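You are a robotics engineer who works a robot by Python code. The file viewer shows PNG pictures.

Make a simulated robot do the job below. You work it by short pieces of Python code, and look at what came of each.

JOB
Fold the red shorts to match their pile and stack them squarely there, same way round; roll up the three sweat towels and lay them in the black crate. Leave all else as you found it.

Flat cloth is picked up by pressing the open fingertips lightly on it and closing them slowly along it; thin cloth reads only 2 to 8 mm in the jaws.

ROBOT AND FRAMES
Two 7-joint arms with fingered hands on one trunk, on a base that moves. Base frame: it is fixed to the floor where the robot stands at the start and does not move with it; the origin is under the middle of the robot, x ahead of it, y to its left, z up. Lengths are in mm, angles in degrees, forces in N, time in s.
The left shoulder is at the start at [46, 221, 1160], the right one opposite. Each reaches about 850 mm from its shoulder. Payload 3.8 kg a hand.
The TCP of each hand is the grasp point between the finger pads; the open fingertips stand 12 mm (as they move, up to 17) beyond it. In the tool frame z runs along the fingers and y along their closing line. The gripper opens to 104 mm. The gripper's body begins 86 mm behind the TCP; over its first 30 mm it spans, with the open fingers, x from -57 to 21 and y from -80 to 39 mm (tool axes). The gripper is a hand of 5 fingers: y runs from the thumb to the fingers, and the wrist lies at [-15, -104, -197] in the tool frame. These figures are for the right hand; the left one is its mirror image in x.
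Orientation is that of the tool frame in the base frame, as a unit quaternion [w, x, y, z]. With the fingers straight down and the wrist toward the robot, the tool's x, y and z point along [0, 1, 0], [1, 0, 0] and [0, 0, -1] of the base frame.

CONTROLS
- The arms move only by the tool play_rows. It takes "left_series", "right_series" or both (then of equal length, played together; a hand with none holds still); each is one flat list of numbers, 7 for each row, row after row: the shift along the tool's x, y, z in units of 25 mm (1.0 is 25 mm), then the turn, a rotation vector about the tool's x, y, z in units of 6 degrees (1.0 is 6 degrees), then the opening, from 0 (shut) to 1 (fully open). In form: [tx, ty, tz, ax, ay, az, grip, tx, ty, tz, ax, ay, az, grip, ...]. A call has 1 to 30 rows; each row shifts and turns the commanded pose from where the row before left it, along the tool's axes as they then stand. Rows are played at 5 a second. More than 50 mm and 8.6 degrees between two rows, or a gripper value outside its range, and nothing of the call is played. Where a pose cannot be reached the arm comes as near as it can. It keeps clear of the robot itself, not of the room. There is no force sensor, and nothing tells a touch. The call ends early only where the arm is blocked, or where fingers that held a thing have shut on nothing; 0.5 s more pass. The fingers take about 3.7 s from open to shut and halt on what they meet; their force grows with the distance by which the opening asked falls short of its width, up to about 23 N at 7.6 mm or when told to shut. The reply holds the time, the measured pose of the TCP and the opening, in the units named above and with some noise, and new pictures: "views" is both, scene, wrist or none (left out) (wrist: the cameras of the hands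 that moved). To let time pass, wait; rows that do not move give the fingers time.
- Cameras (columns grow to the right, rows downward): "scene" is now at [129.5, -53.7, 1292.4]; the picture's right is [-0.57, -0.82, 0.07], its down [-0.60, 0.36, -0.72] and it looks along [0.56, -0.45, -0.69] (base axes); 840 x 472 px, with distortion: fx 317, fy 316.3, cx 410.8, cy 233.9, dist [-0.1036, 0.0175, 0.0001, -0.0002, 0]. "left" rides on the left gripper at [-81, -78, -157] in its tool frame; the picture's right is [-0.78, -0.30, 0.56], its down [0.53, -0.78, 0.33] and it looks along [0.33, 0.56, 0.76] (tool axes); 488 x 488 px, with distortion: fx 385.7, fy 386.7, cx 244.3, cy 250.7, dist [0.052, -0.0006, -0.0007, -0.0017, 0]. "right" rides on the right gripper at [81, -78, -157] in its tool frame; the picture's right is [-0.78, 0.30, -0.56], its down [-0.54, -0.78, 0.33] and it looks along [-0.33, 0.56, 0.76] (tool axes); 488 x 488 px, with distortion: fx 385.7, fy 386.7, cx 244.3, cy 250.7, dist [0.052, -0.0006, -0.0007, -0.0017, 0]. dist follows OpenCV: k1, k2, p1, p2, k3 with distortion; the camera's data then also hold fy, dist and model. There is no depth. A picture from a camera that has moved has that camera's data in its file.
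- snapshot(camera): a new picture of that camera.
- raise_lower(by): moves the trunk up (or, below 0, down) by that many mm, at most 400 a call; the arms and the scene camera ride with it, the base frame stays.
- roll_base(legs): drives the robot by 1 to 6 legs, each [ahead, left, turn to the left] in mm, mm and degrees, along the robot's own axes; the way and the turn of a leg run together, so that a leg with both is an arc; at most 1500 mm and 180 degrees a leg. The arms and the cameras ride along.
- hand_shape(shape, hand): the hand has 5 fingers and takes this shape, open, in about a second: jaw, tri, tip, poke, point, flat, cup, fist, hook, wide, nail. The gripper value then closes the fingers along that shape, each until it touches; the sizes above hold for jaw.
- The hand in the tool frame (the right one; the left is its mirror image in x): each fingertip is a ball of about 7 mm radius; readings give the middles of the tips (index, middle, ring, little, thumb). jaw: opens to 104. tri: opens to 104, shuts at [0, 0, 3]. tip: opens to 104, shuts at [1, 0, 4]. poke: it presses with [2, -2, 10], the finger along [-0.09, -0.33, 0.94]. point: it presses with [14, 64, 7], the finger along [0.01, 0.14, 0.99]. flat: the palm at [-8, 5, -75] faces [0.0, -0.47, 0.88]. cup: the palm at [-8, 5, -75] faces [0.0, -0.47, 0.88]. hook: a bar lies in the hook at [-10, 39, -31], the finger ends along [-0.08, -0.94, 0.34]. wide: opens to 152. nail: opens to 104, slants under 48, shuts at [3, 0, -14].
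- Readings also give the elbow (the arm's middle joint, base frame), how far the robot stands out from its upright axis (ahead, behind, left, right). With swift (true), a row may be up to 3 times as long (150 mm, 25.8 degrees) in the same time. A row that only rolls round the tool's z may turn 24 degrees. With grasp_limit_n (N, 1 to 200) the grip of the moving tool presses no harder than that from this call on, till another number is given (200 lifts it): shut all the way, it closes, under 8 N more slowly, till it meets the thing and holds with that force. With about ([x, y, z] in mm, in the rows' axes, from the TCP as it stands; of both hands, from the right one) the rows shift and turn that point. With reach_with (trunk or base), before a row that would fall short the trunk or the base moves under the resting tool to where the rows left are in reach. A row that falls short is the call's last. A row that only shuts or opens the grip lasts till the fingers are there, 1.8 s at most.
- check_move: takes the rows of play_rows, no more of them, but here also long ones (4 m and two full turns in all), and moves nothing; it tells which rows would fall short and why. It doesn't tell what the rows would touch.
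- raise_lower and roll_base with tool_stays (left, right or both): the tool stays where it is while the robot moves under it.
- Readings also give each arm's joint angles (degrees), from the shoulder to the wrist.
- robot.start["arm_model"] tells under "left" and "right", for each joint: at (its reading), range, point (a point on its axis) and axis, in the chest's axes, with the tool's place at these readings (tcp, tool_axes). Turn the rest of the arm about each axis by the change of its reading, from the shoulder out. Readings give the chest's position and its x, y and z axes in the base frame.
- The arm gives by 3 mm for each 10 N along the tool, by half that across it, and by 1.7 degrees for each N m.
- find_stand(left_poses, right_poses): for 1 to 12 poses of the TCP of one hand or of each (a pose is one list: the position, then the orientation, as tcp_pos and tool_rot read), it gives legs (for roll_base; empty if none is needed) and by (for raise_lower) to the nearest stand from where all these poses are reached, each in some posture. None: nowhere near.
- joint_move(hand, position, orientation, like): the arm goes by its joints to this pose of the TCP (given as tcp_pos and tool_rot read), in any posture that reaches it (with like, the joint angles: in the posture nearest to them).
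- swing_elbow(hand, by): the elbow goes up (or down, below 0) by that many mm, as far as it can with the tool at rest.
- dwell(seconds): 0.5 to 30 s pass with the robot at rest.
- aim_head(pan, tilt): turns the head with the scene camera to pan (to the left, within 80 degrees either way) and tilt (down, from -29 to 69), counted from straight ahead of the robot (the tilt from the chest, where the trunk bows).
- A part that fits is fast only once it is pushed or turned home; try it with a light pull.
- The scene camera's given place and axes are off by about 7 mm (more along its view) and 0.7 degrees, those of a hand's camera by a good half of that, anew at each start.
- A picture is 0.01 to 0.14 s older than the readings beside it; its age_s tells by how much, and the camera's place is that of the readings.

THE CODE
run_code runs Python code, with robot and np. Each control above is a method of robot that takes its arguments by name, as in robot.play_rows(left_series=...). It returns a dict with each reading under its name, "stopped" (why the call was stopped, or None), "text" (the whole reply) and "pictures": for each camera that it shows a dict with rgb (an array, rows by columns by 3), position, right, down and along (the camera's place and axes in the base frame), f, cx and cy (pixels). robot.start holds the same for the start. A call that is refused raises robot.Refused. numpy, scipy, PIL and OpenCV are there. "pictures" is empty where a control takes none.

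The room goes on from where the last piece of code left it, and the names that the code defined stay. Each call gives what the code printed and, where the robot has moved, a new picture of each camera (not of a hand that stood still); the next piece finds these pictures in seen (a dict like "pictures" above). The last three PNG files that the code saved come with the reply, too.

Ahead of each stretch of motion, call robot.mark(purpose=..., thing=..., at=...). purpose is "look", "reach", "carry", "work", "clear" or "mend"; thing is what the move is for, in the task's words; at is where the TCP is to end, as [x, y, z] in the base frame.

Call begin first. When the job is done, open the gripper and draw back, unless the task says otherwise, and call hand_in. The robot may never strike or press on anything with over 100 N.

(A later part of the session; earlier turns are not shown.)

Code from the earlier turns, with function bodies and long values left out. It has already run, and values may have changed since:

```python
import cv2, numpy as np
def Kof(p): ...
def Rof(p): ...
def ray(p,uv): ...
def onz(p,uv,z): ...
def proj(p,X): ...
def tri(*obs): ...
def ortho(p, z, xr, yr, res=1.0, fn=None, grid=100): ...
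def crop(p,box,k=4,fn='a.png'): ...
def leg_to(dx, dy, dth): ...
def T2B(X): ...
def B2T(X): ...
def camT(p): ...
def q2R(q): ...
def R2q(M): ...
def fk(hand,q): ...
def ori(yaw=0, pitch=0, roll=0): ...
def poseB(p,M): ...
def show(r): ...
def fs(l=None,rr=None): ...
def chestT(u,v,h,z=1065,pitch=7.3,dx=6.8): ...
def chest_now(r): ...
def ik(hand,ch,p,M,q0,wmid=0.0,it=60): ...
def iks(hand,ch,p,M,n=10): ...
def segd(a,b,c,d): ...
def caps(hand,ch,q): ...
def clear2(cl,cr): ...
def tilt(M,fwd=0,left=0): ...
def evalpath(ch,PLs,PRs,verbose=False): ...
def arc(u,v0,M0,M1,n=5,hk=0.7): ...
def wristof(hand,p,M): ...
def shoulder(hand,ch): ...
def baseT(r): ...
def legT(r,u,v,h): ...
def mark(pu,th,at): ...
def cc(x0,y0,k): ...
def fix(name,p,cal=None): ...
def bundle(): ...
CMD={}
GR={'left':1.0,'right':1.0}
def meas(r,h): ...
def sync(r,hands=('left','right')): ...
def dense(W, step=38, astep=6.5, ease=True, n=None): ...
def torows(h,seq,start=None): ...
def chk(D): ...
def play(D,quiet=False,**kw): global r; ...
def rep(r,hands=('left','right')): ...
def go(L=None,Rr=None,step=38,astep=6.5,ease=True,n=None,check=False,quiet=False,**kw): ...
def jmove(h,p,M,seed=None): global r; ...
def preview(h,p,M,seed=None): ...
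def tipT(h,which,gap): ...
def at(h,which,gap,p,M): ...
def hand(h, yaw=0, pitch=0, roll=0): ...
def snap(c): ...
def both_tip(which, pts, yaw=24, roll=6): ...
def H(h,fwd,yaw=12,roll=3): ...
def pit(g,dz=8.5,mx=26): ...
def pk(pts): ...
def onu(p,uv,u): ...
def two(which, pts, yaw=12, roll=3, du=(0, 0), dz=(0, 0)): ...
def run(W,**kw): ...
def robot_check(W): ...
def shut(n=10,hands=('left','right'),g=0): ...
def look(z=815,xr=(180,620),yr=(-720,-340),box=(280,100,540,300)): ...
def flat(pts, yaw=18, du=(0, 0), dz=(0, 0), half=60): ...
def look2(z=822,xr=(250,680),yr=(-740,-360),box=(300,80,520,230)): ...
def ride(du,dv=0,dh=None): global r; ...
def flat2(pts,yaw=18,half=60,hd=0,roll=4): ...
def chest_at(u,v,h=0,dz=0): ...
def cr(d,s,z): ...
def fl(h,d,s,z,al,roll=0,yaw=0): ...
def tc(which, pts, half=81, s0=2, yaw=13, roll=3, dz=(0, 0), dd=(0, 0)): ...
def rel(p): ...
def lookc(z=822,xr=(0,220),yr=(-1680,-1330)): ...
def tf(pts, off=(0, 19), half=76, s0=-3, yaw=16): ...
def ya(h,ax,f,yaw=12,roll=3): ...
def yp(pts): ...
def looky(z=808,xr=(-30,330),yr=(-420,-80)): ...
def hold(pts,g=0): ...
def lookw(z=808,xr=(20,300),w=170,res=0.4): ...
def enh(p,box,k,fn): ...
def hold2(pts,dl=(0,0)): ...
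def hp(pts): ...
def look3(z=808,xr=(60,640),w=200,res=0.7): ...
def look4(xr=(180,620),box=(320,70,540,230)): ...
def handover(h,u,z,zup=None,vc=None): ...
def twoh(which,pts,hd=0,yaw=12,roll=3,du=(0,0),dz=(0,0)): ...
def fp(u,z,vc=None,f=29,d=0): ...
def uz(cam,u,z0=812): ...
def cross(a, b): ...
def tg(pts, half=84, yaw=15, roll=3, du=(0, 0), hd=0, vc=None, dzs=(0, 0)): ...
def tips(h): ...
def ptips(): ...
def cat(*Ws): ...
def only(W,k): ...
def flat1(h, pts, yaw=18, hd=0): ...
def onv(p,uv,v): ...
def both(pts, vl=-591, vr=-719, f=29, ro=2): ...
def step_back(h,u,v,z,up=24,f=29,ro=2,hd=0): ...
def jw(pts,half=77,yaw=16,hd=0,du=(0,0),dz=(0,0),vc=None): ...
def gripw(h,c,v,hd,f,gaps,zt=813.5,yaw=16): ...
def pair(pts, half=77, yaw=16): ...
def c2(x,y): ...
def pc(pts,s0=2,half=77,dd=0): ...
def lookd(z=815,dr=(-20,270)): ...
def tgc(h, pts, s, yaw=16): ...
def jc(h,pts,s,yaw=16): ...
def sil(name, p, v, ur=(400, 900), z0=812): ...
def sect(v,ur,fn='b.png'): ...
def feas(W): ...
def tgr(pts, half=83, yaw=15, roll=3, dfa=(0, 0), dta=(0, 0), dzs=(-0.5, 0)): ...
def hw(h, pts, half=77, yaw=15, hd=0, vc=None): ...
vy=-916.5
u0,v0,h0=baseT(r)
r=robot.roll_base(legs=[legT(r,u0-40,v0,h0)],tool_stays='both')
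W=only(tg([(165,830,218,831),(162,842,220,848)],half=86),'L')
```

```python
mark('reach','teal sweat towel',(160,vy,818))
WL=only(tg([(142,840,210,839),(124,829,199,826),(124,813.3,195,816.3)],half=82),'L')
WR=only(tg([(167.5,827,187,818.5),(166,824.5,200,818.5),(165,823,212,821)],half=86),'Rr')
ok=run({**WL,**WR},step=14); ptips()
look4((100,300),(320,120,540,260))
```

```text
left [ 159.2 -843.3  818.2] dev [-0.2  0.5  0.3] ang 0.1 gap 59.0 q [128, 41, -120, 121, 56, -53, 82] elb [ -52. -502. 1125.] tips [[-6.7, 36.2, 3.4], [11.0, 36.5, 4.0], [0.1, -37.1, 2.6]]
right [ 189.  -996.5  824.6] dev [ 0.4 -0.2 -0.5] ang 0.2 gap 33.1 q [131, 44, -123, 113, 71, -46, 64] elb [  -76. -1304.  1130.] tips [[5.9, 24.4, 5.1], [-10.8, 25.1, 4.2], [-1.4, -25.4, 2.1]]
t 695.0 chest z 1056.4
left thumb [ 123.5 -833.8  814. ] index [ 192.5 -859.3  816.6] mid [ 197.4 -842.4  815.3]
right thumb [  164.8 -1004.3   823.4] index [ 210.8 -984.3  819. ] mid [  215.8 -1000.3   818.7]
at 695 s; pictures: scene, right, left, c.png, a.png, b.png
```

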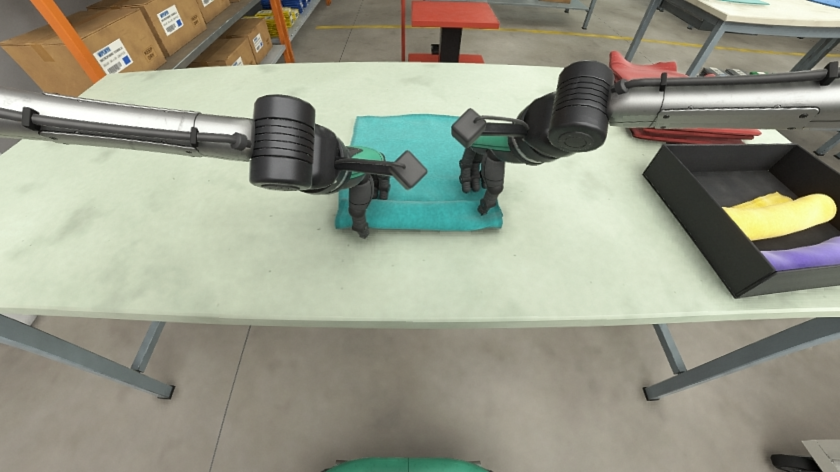

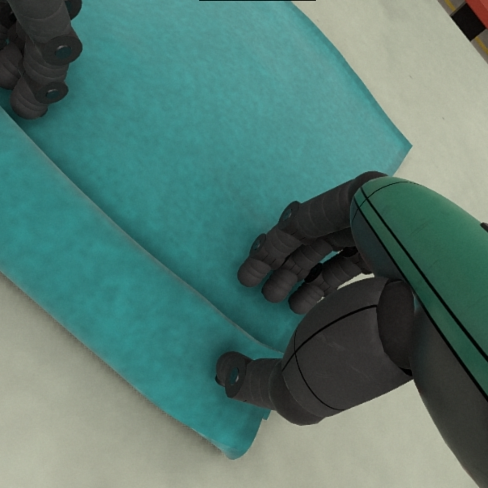

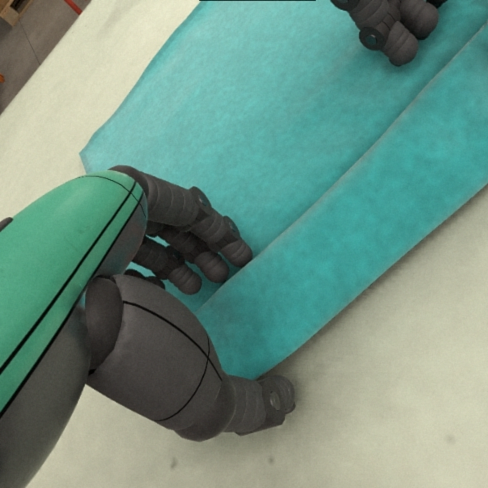

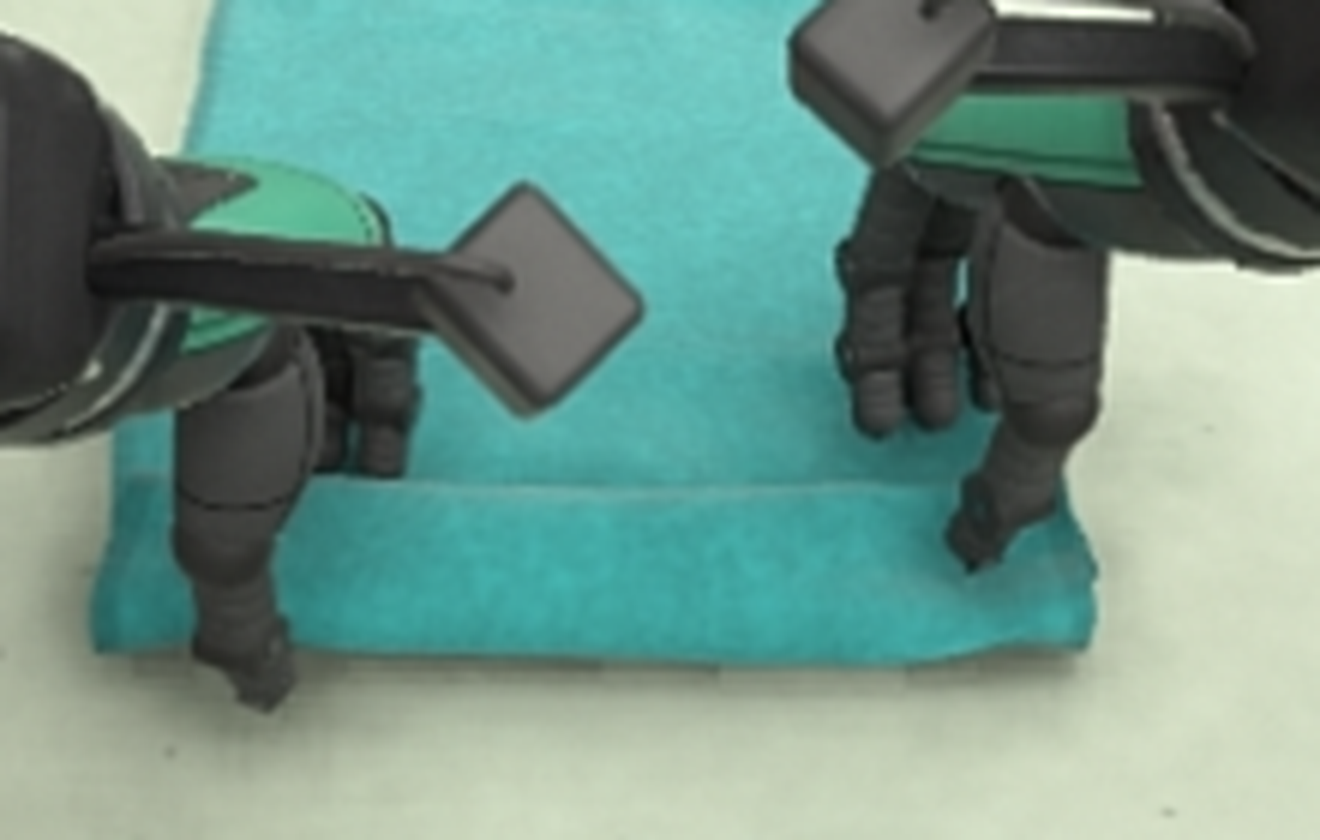

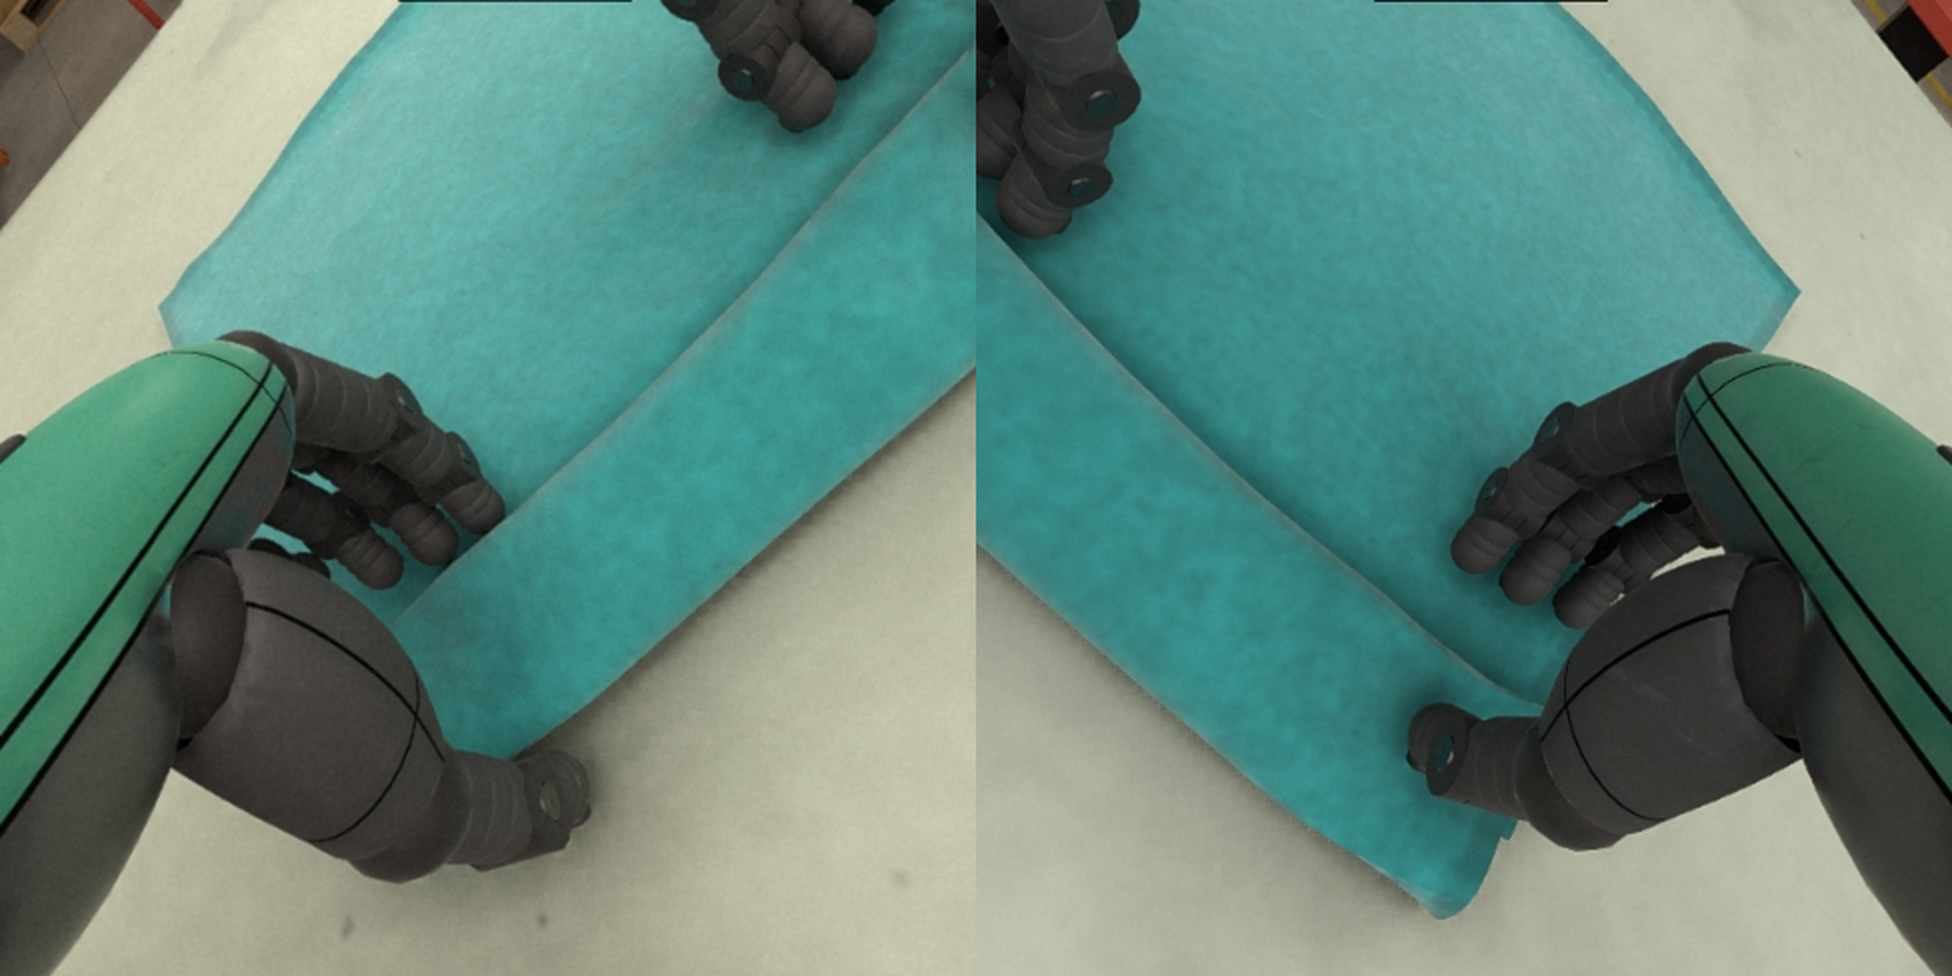

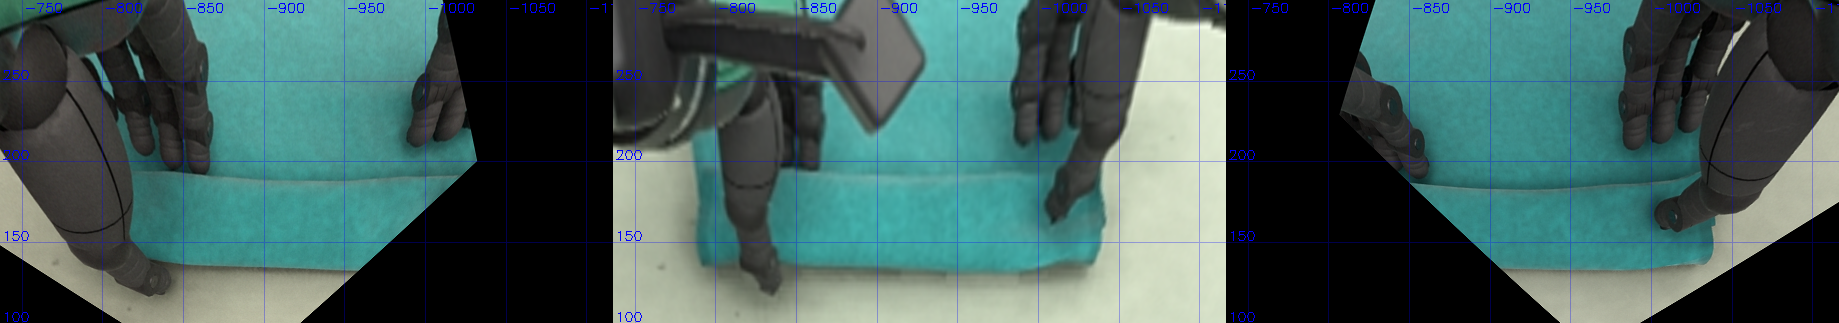

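```python
WR=only(tg([(163,834,214,832),(143,839,208,834),(124,829,199,824),(124,813.3,195,816.3)],half=82),'Rr')
ok=run(WR,step=16)
if ok:
    mark('work','teal sweat towel',(180,vy,826))
    ok=run(tg([(137,815,194.5,816.3),(148.5,821.5,194,816.5),(159,827.5,198,818)],half=82),step=10); ptips()
look4((100,300),(320,120,540,260))
```

```text
right [ 159.7 -988.9  817.9] dev [0.3 0.2 0. ] ang 0.2 gap 61.2 q [132, 46, -126, 123, 57, -48, 77] elb [  -84. -1313.  1131.] tips [[6.0, 37.3, 3.8], [-10.7, 37.6, 3.1], [-0.7, -38.0, 2.8]]
t 697.0 chest z 1056.8
left [ 179.1 -839.9  826.1] dev [-0.2 -0.2  0.4] ang 0.2 gap 27.4 q [128, 36, -118, 104, 88, -53, 57] elb [ -39. -523. 1130.] tips [[-5.7, 20.5, 3.3], [11.3, 19.7, 3.5], [0.0, -21.9, 3.6]]
right [ 179.7 -993.   825.4] dev [ 0.4  0.2 -0.3] ang 0.3 gap 18.7 q [130, 41, -120, 105, 90, -52, 50] elb [  -64. -1291.  1130.] tips [[6.6, 12.5, 2.3], [-11.7, 15.9, 3.6], [0.7, -7.8, 0.8]]
t 699.1 chest z 1056.2
left thumb [ 157.6 -834.4  827.7] index [ 196.1 -850.9  818.8] mid [ 199.4 -834.4  816.9]
right thumb [ 172.  -994.4  826.5] index [ 189.2 -983.3  821. ] mid [  196.5 -1000.    816.9]
at 699 s; pictures: scene, right, left, c.png, a.png, b.png
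```

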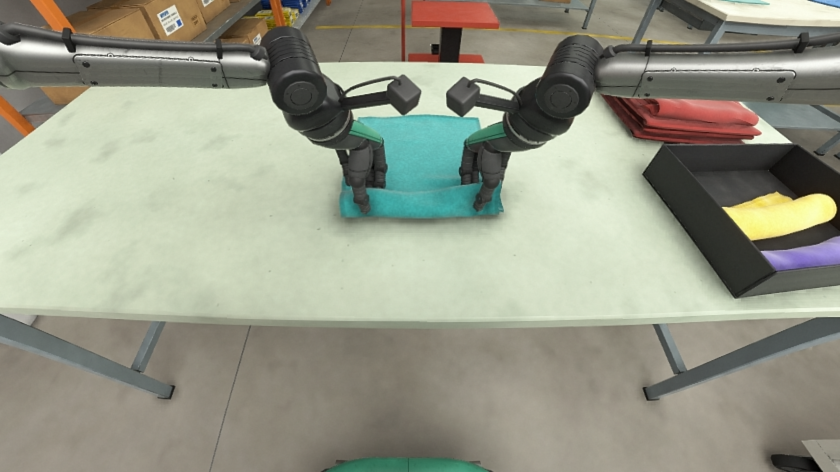

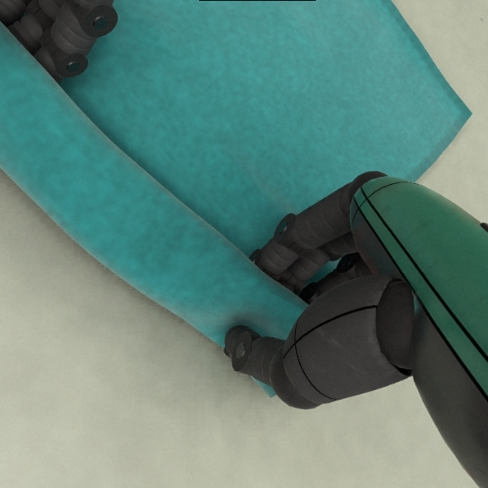

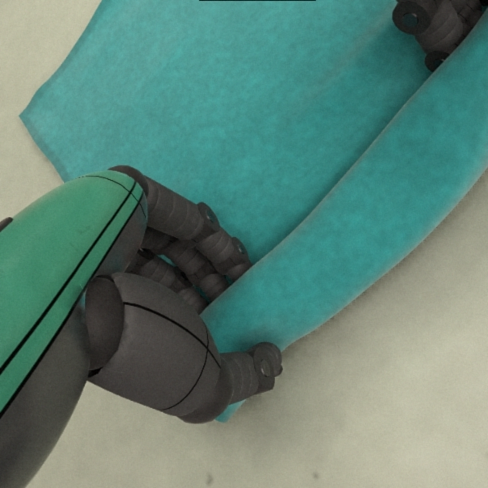

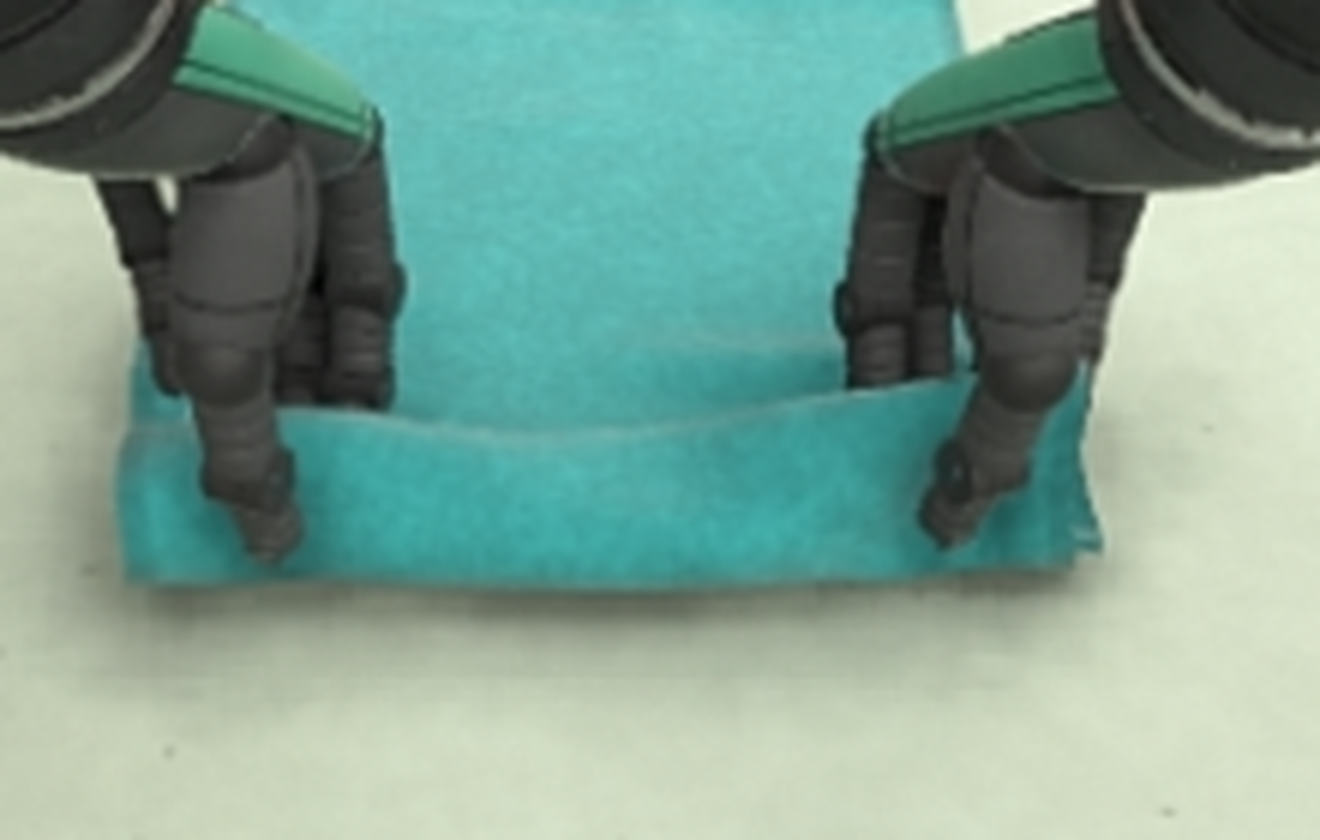

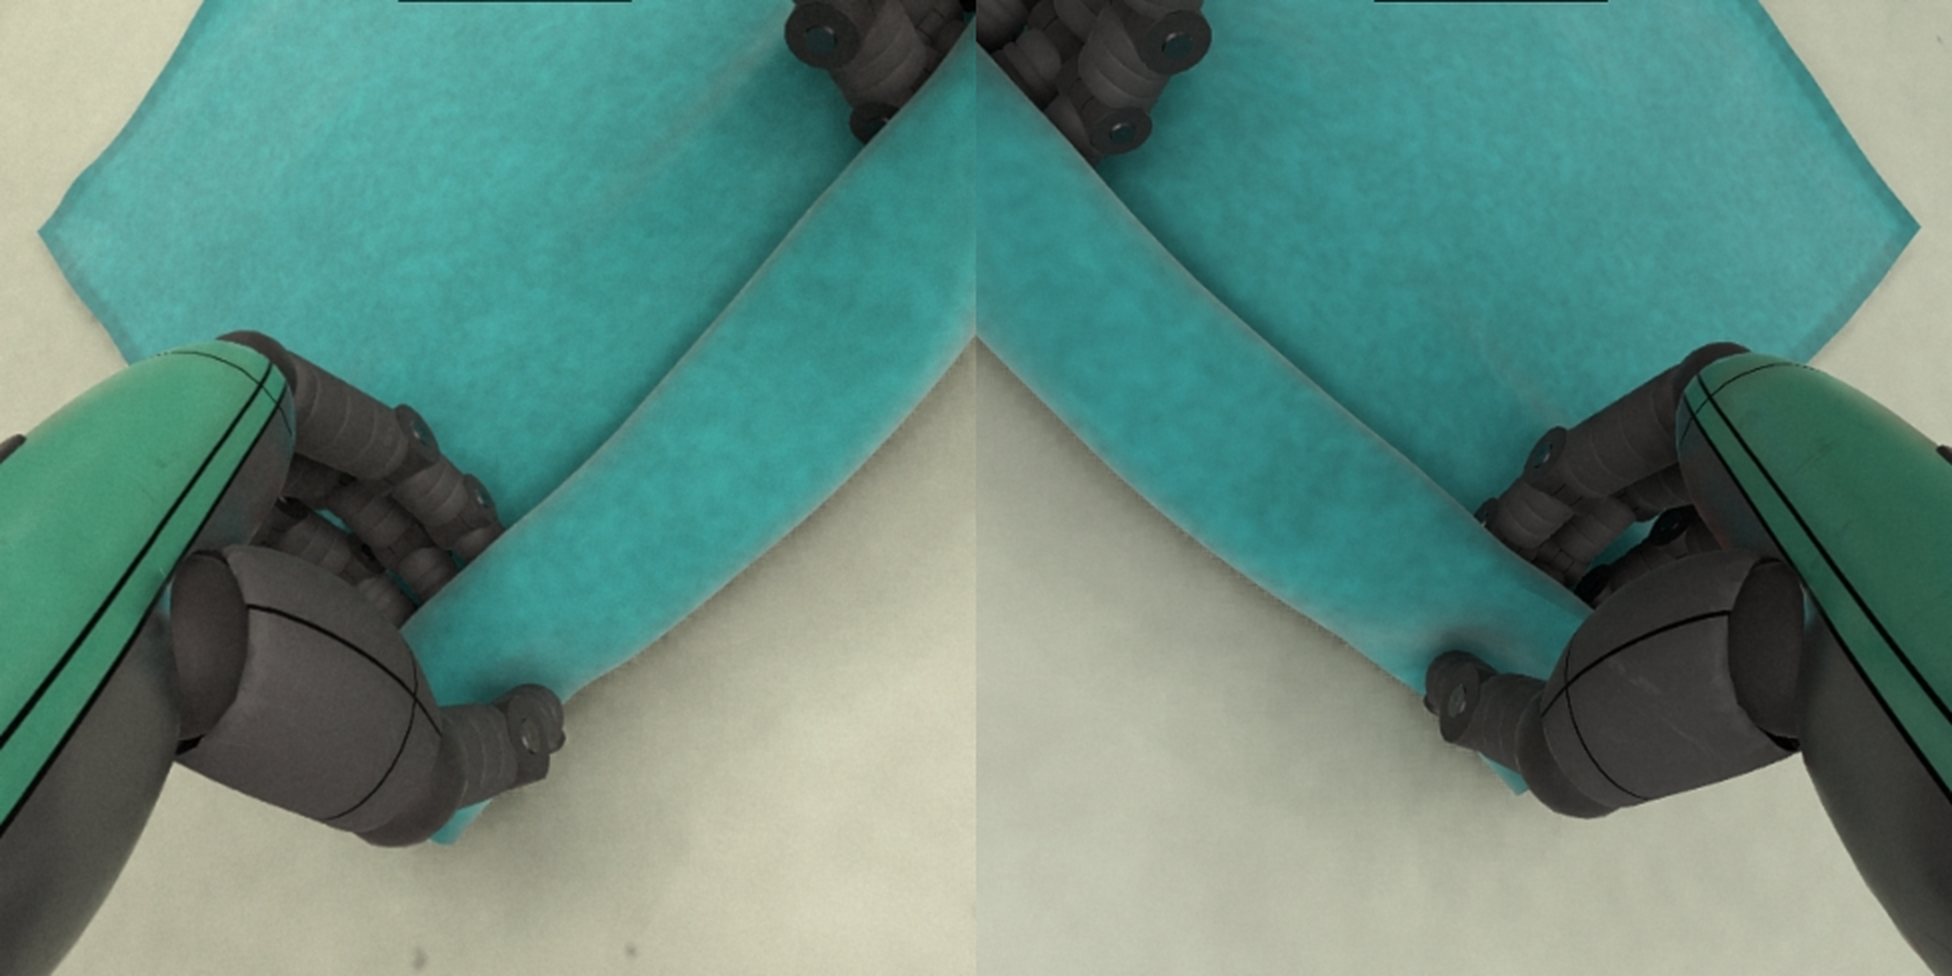

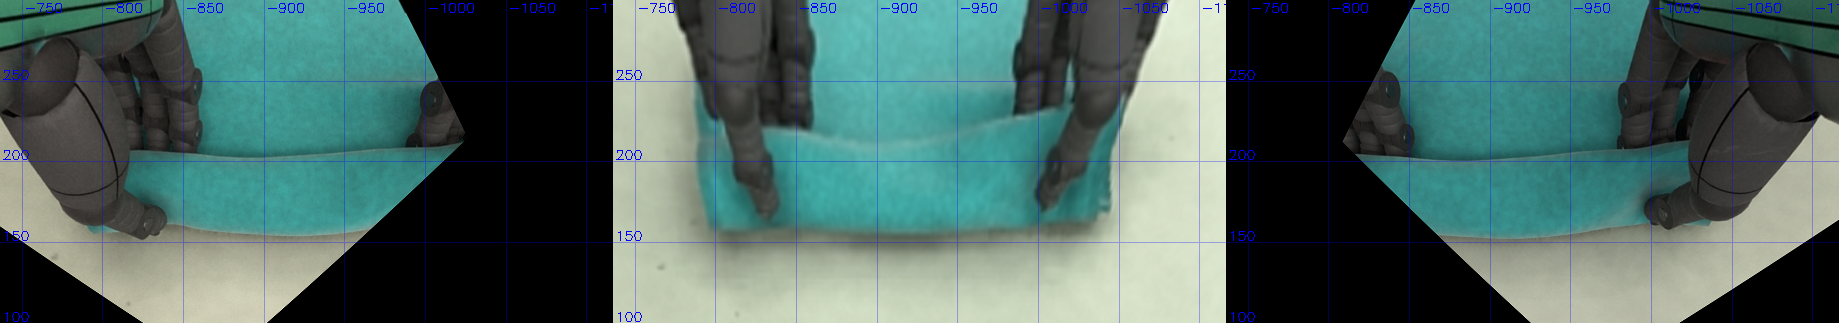

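```python
sect(vy,(120,260),'b.png')
Rp=snap('right'); Lp=snap('left'); S_=snap('scene')
crop(S_,(440,150,530,235),12,'c.png')
for n,p in (('scene',S_),('left',Lp),('right',Rp)): print(n,fix(n,p)['position'])
```

```text
scene [-156.6 -897.  1169.3]
left [ 127.2 -890.4 1003.2]
right [ 122.3 -942.2 1003.8]
at 699 s; pictures: b.png, c.png
```

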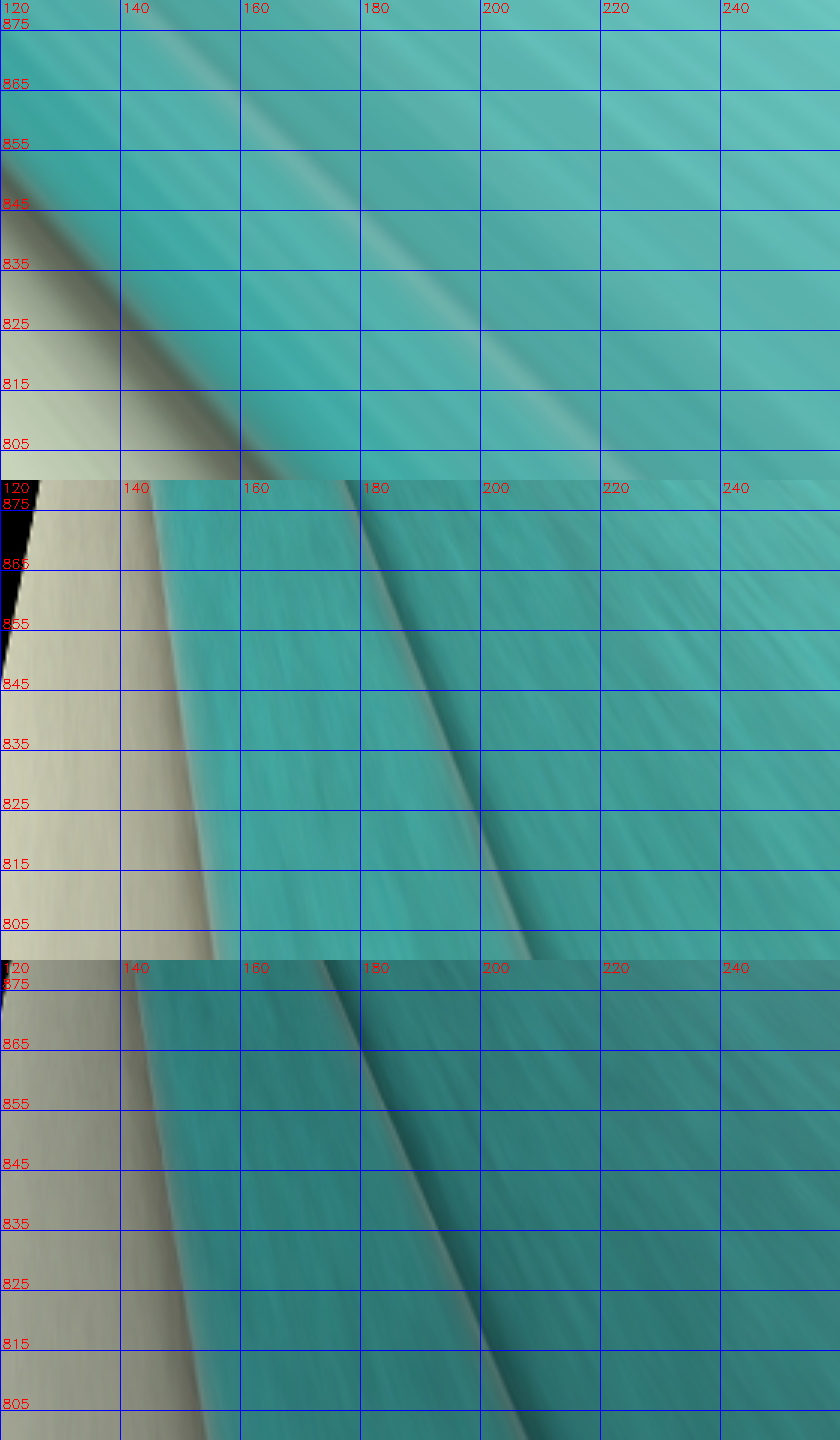

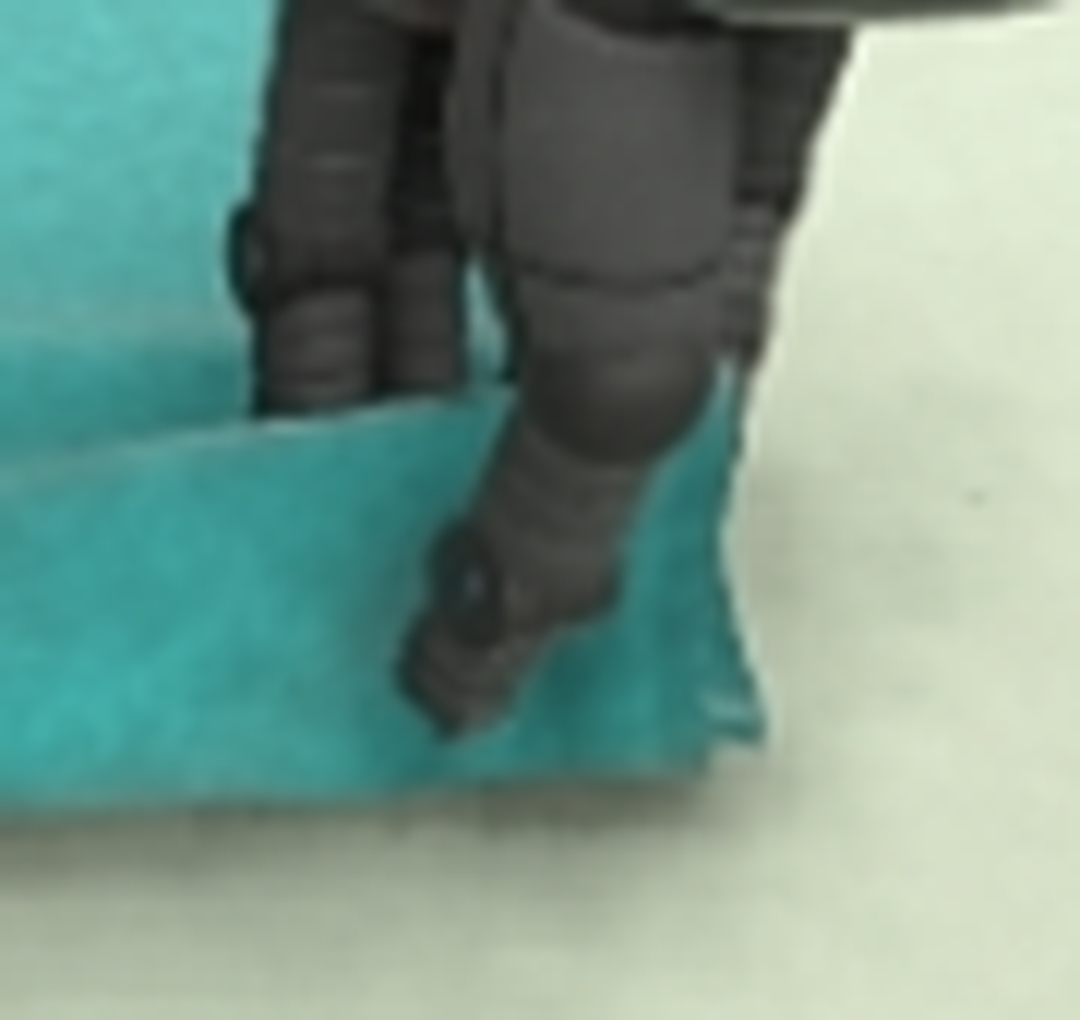

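```python
mark('work','teal sweat towel',(215,vy,826))
ok=run(tg([(171,830,217,822),(182,828,234,824),(190,824,245,825)],half=82),step=10); ptips()
look4((120,320),(320,120,540,260))
```

```text
left [ 216.5 -842.2  827.5] dev [-1.  -0.5 -0.1] ang 0.3 gap 43.6 q [128, 37, -120, 108, 67, -47, 70] elb [ -40. -523. 1130.] tips [[-7.0, 27.8, 3.7], [11.6, 28.1, 2.8], [-0.6, -29.9, 2.9]]
right [ 217.4 -990.8  827.3] dev [-0.1  0.5 -0.3] ang 0.1 gap 41.8 q [130, 41, -123, 109, 68, -44, 65] elb [  -65. -1292.  1132.] tips [[5.8, 28.3, 4.3], [-11.6, 28.7, 4.4], [-0.4, -29.5, 2.9]]
t 701.1 chest z 1057.2
left thumb [ 187.5 -835.1  824.2] index [ 241.5 -856.4  824.6] mid [ 246.7 -838.5  824.5]
right thumb [ 189.  -998.7  823.9] index [ 243.3 -977.7  823.8] mid [ 248.2 -994.4  822.9]
at 701 s; pictures: scene, right, left, c.png, a.png, b.png
```

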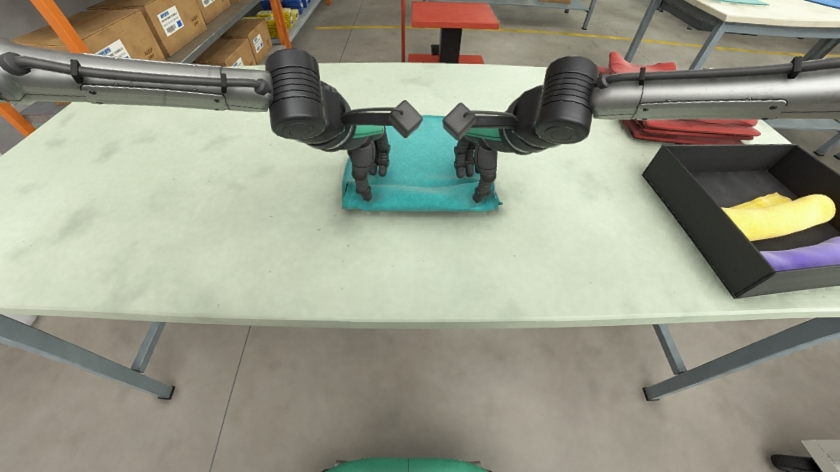

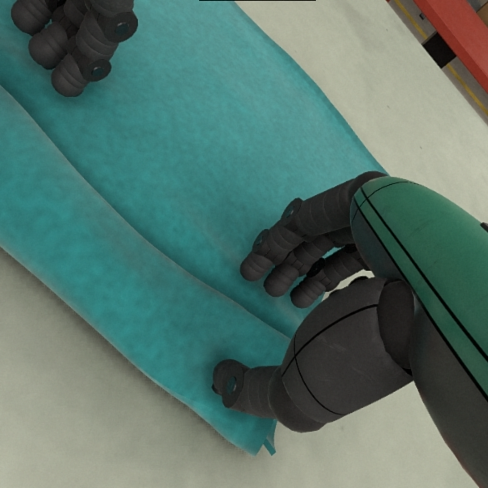

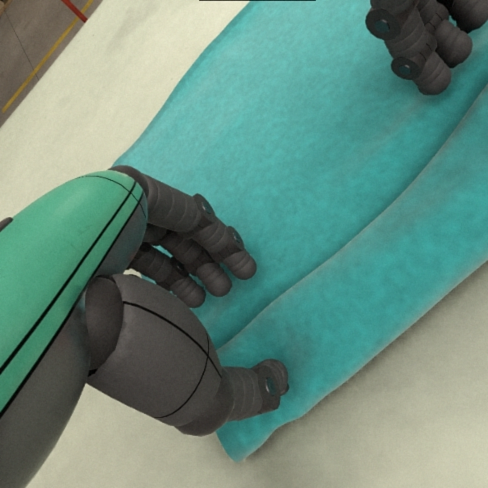

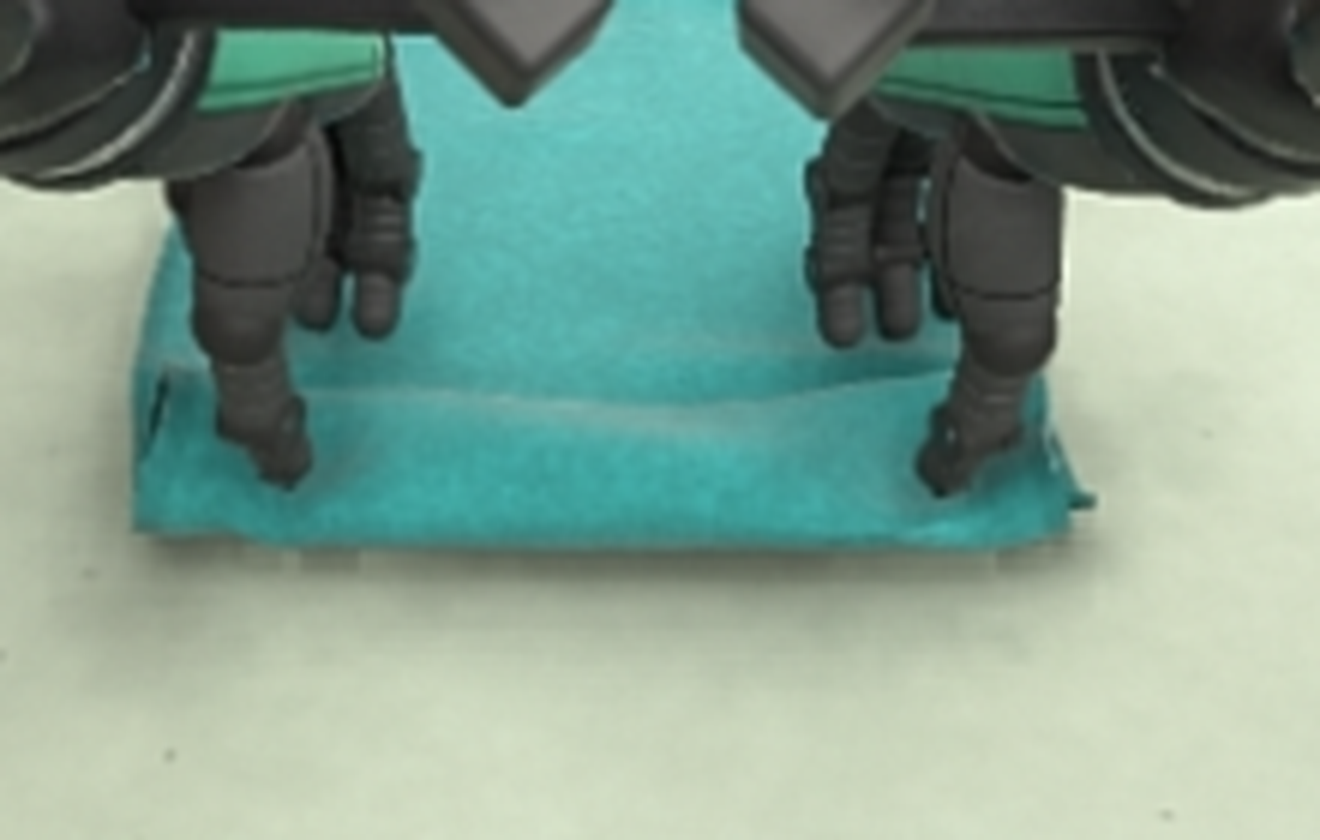

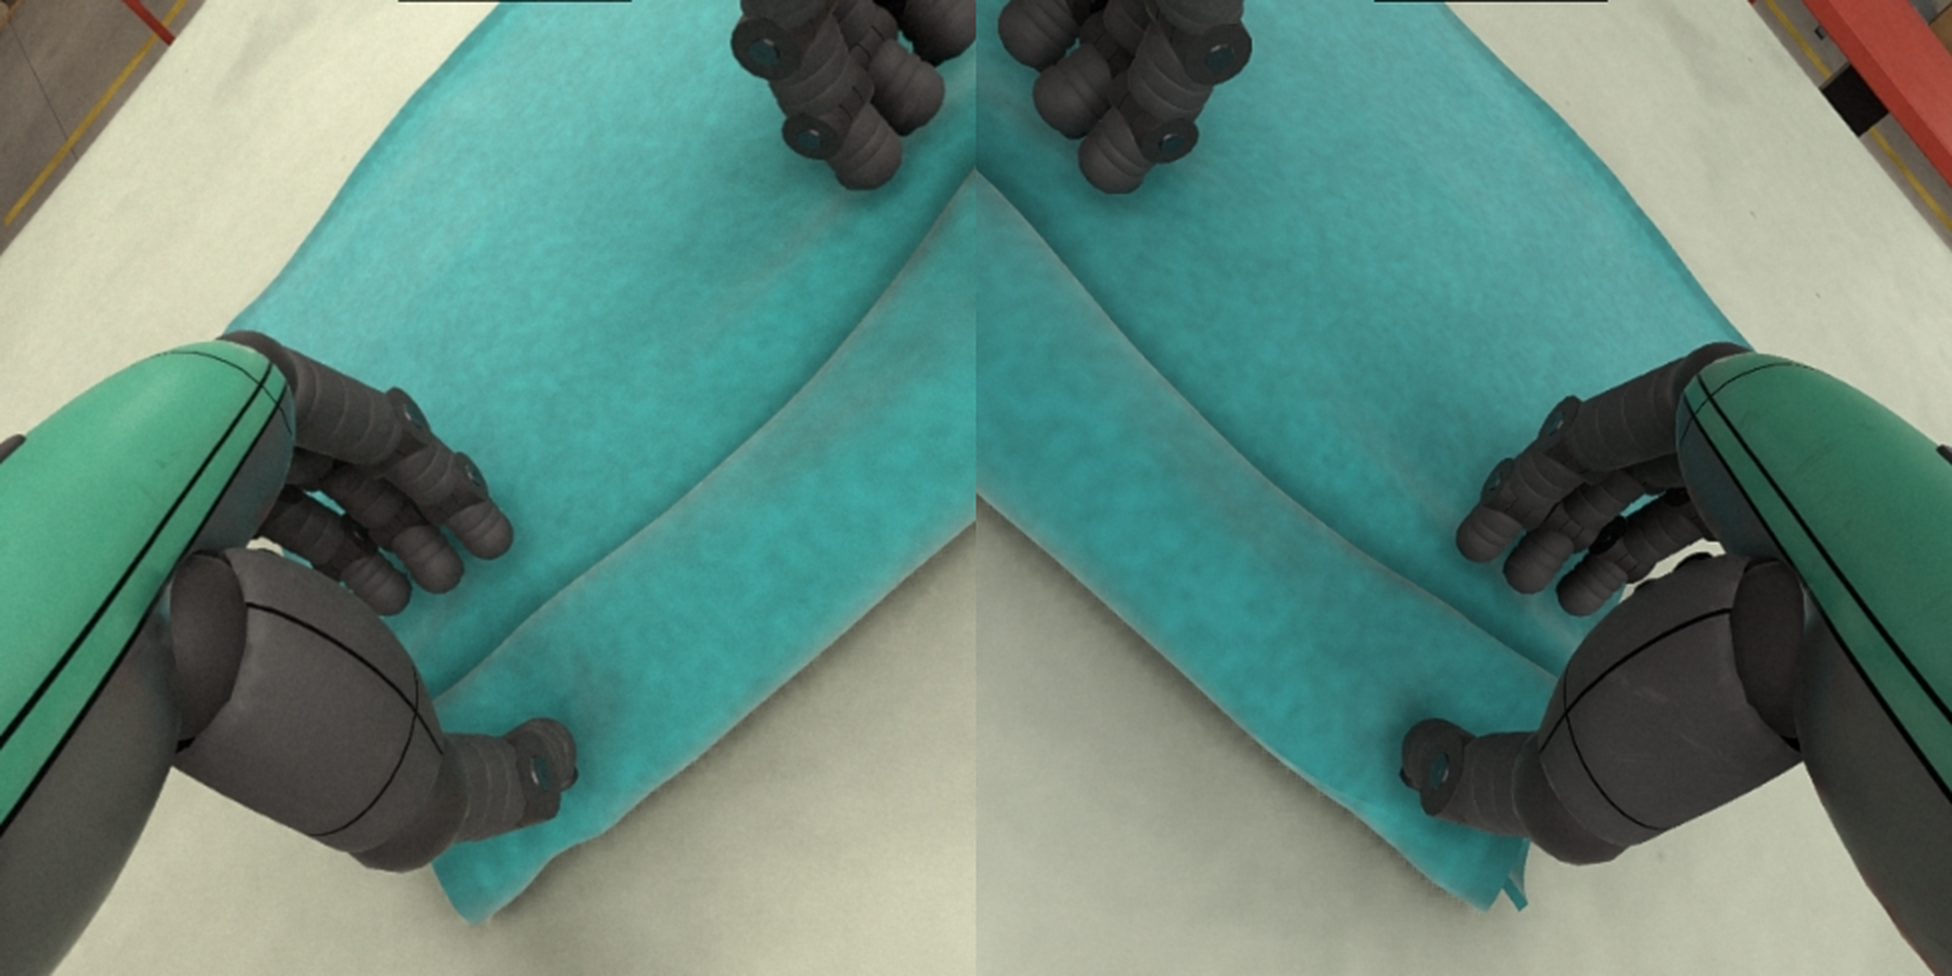

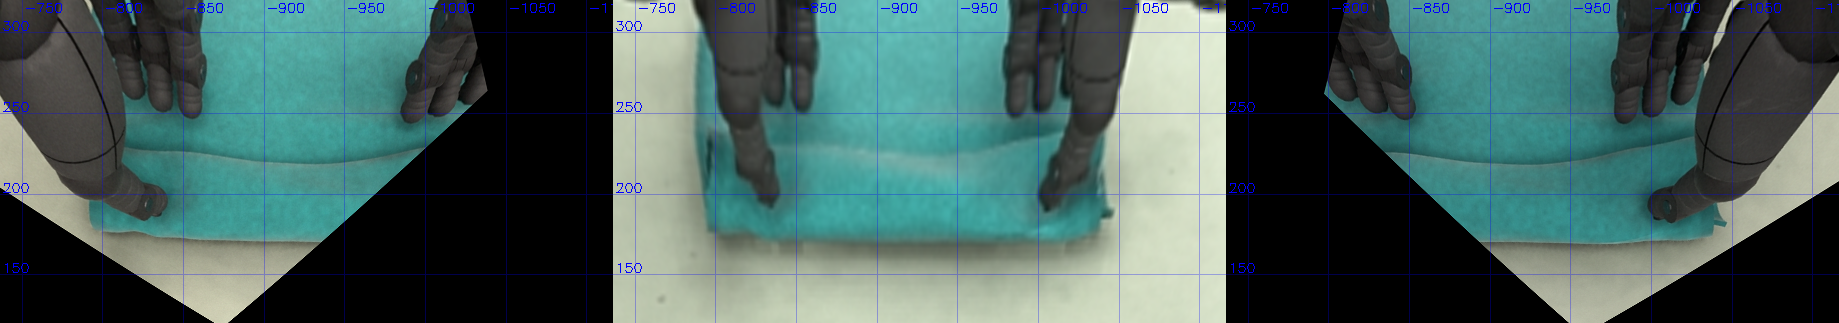

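```python
vl,vr=vy+60,vy-60
def to_flat(h,c,v,zend,u_ch=None):
    global r
    k='L' if h=='left' else 'Rr'; sg=1 if h=='left' else -1
    p0,M0=CMD[h]; Mf=flat1(h,[(0,0,0,18,2)])[k][0][1]
    ok=run({k:[(p0+[0,0,20],M0,None),(np.array([c-12 if u_ch is None else u_ch,vy+sg*90,868.]),Mf,60)]},quiet=True)
    if not ok: return False
    r=robot.hand_shape(shape='flat',hand=h); GR[h]=1.0
    return run(flat1(h,[(c+40,v,880,26,2),(c+20,v,850,29,2),(c+17,v,834,29,2),(c+19,v,zend,29,2)]),step=26)
mark('reach','teal sweat towel',(130,vl+30,760))
ok=to_flat('left',195,vl,826.5); ptips()
look4((120,320),(320,120,540,260))
```

```text
left [ 129.5 -843.5  759.4] dev [-0.7 -0.2  0. ] ang 0.3 gap 0.0 q [105, 49, -124, 133, -9, -65, 109] elb [ -63. -474. 1027.] tips [[-12.6, 96.4, -24.0], [11.1, 106.2, -18.4], [-40.6, 56.3, -47.5]]
t 705.4 chest z 1056.2
left thumb [ 142.7 -888.3  829.4] index [ 195.5 -876.1  827.3] mid [ 213.6 -857.1  826.4]
right thumb [ 188.8 -998.9  824.6] index [ 243.1 -977.9  824.5] mid [ 248.  -994.6  823.5]
at 705 s; pictures: scene, left, c.png, a.png, b.png
```

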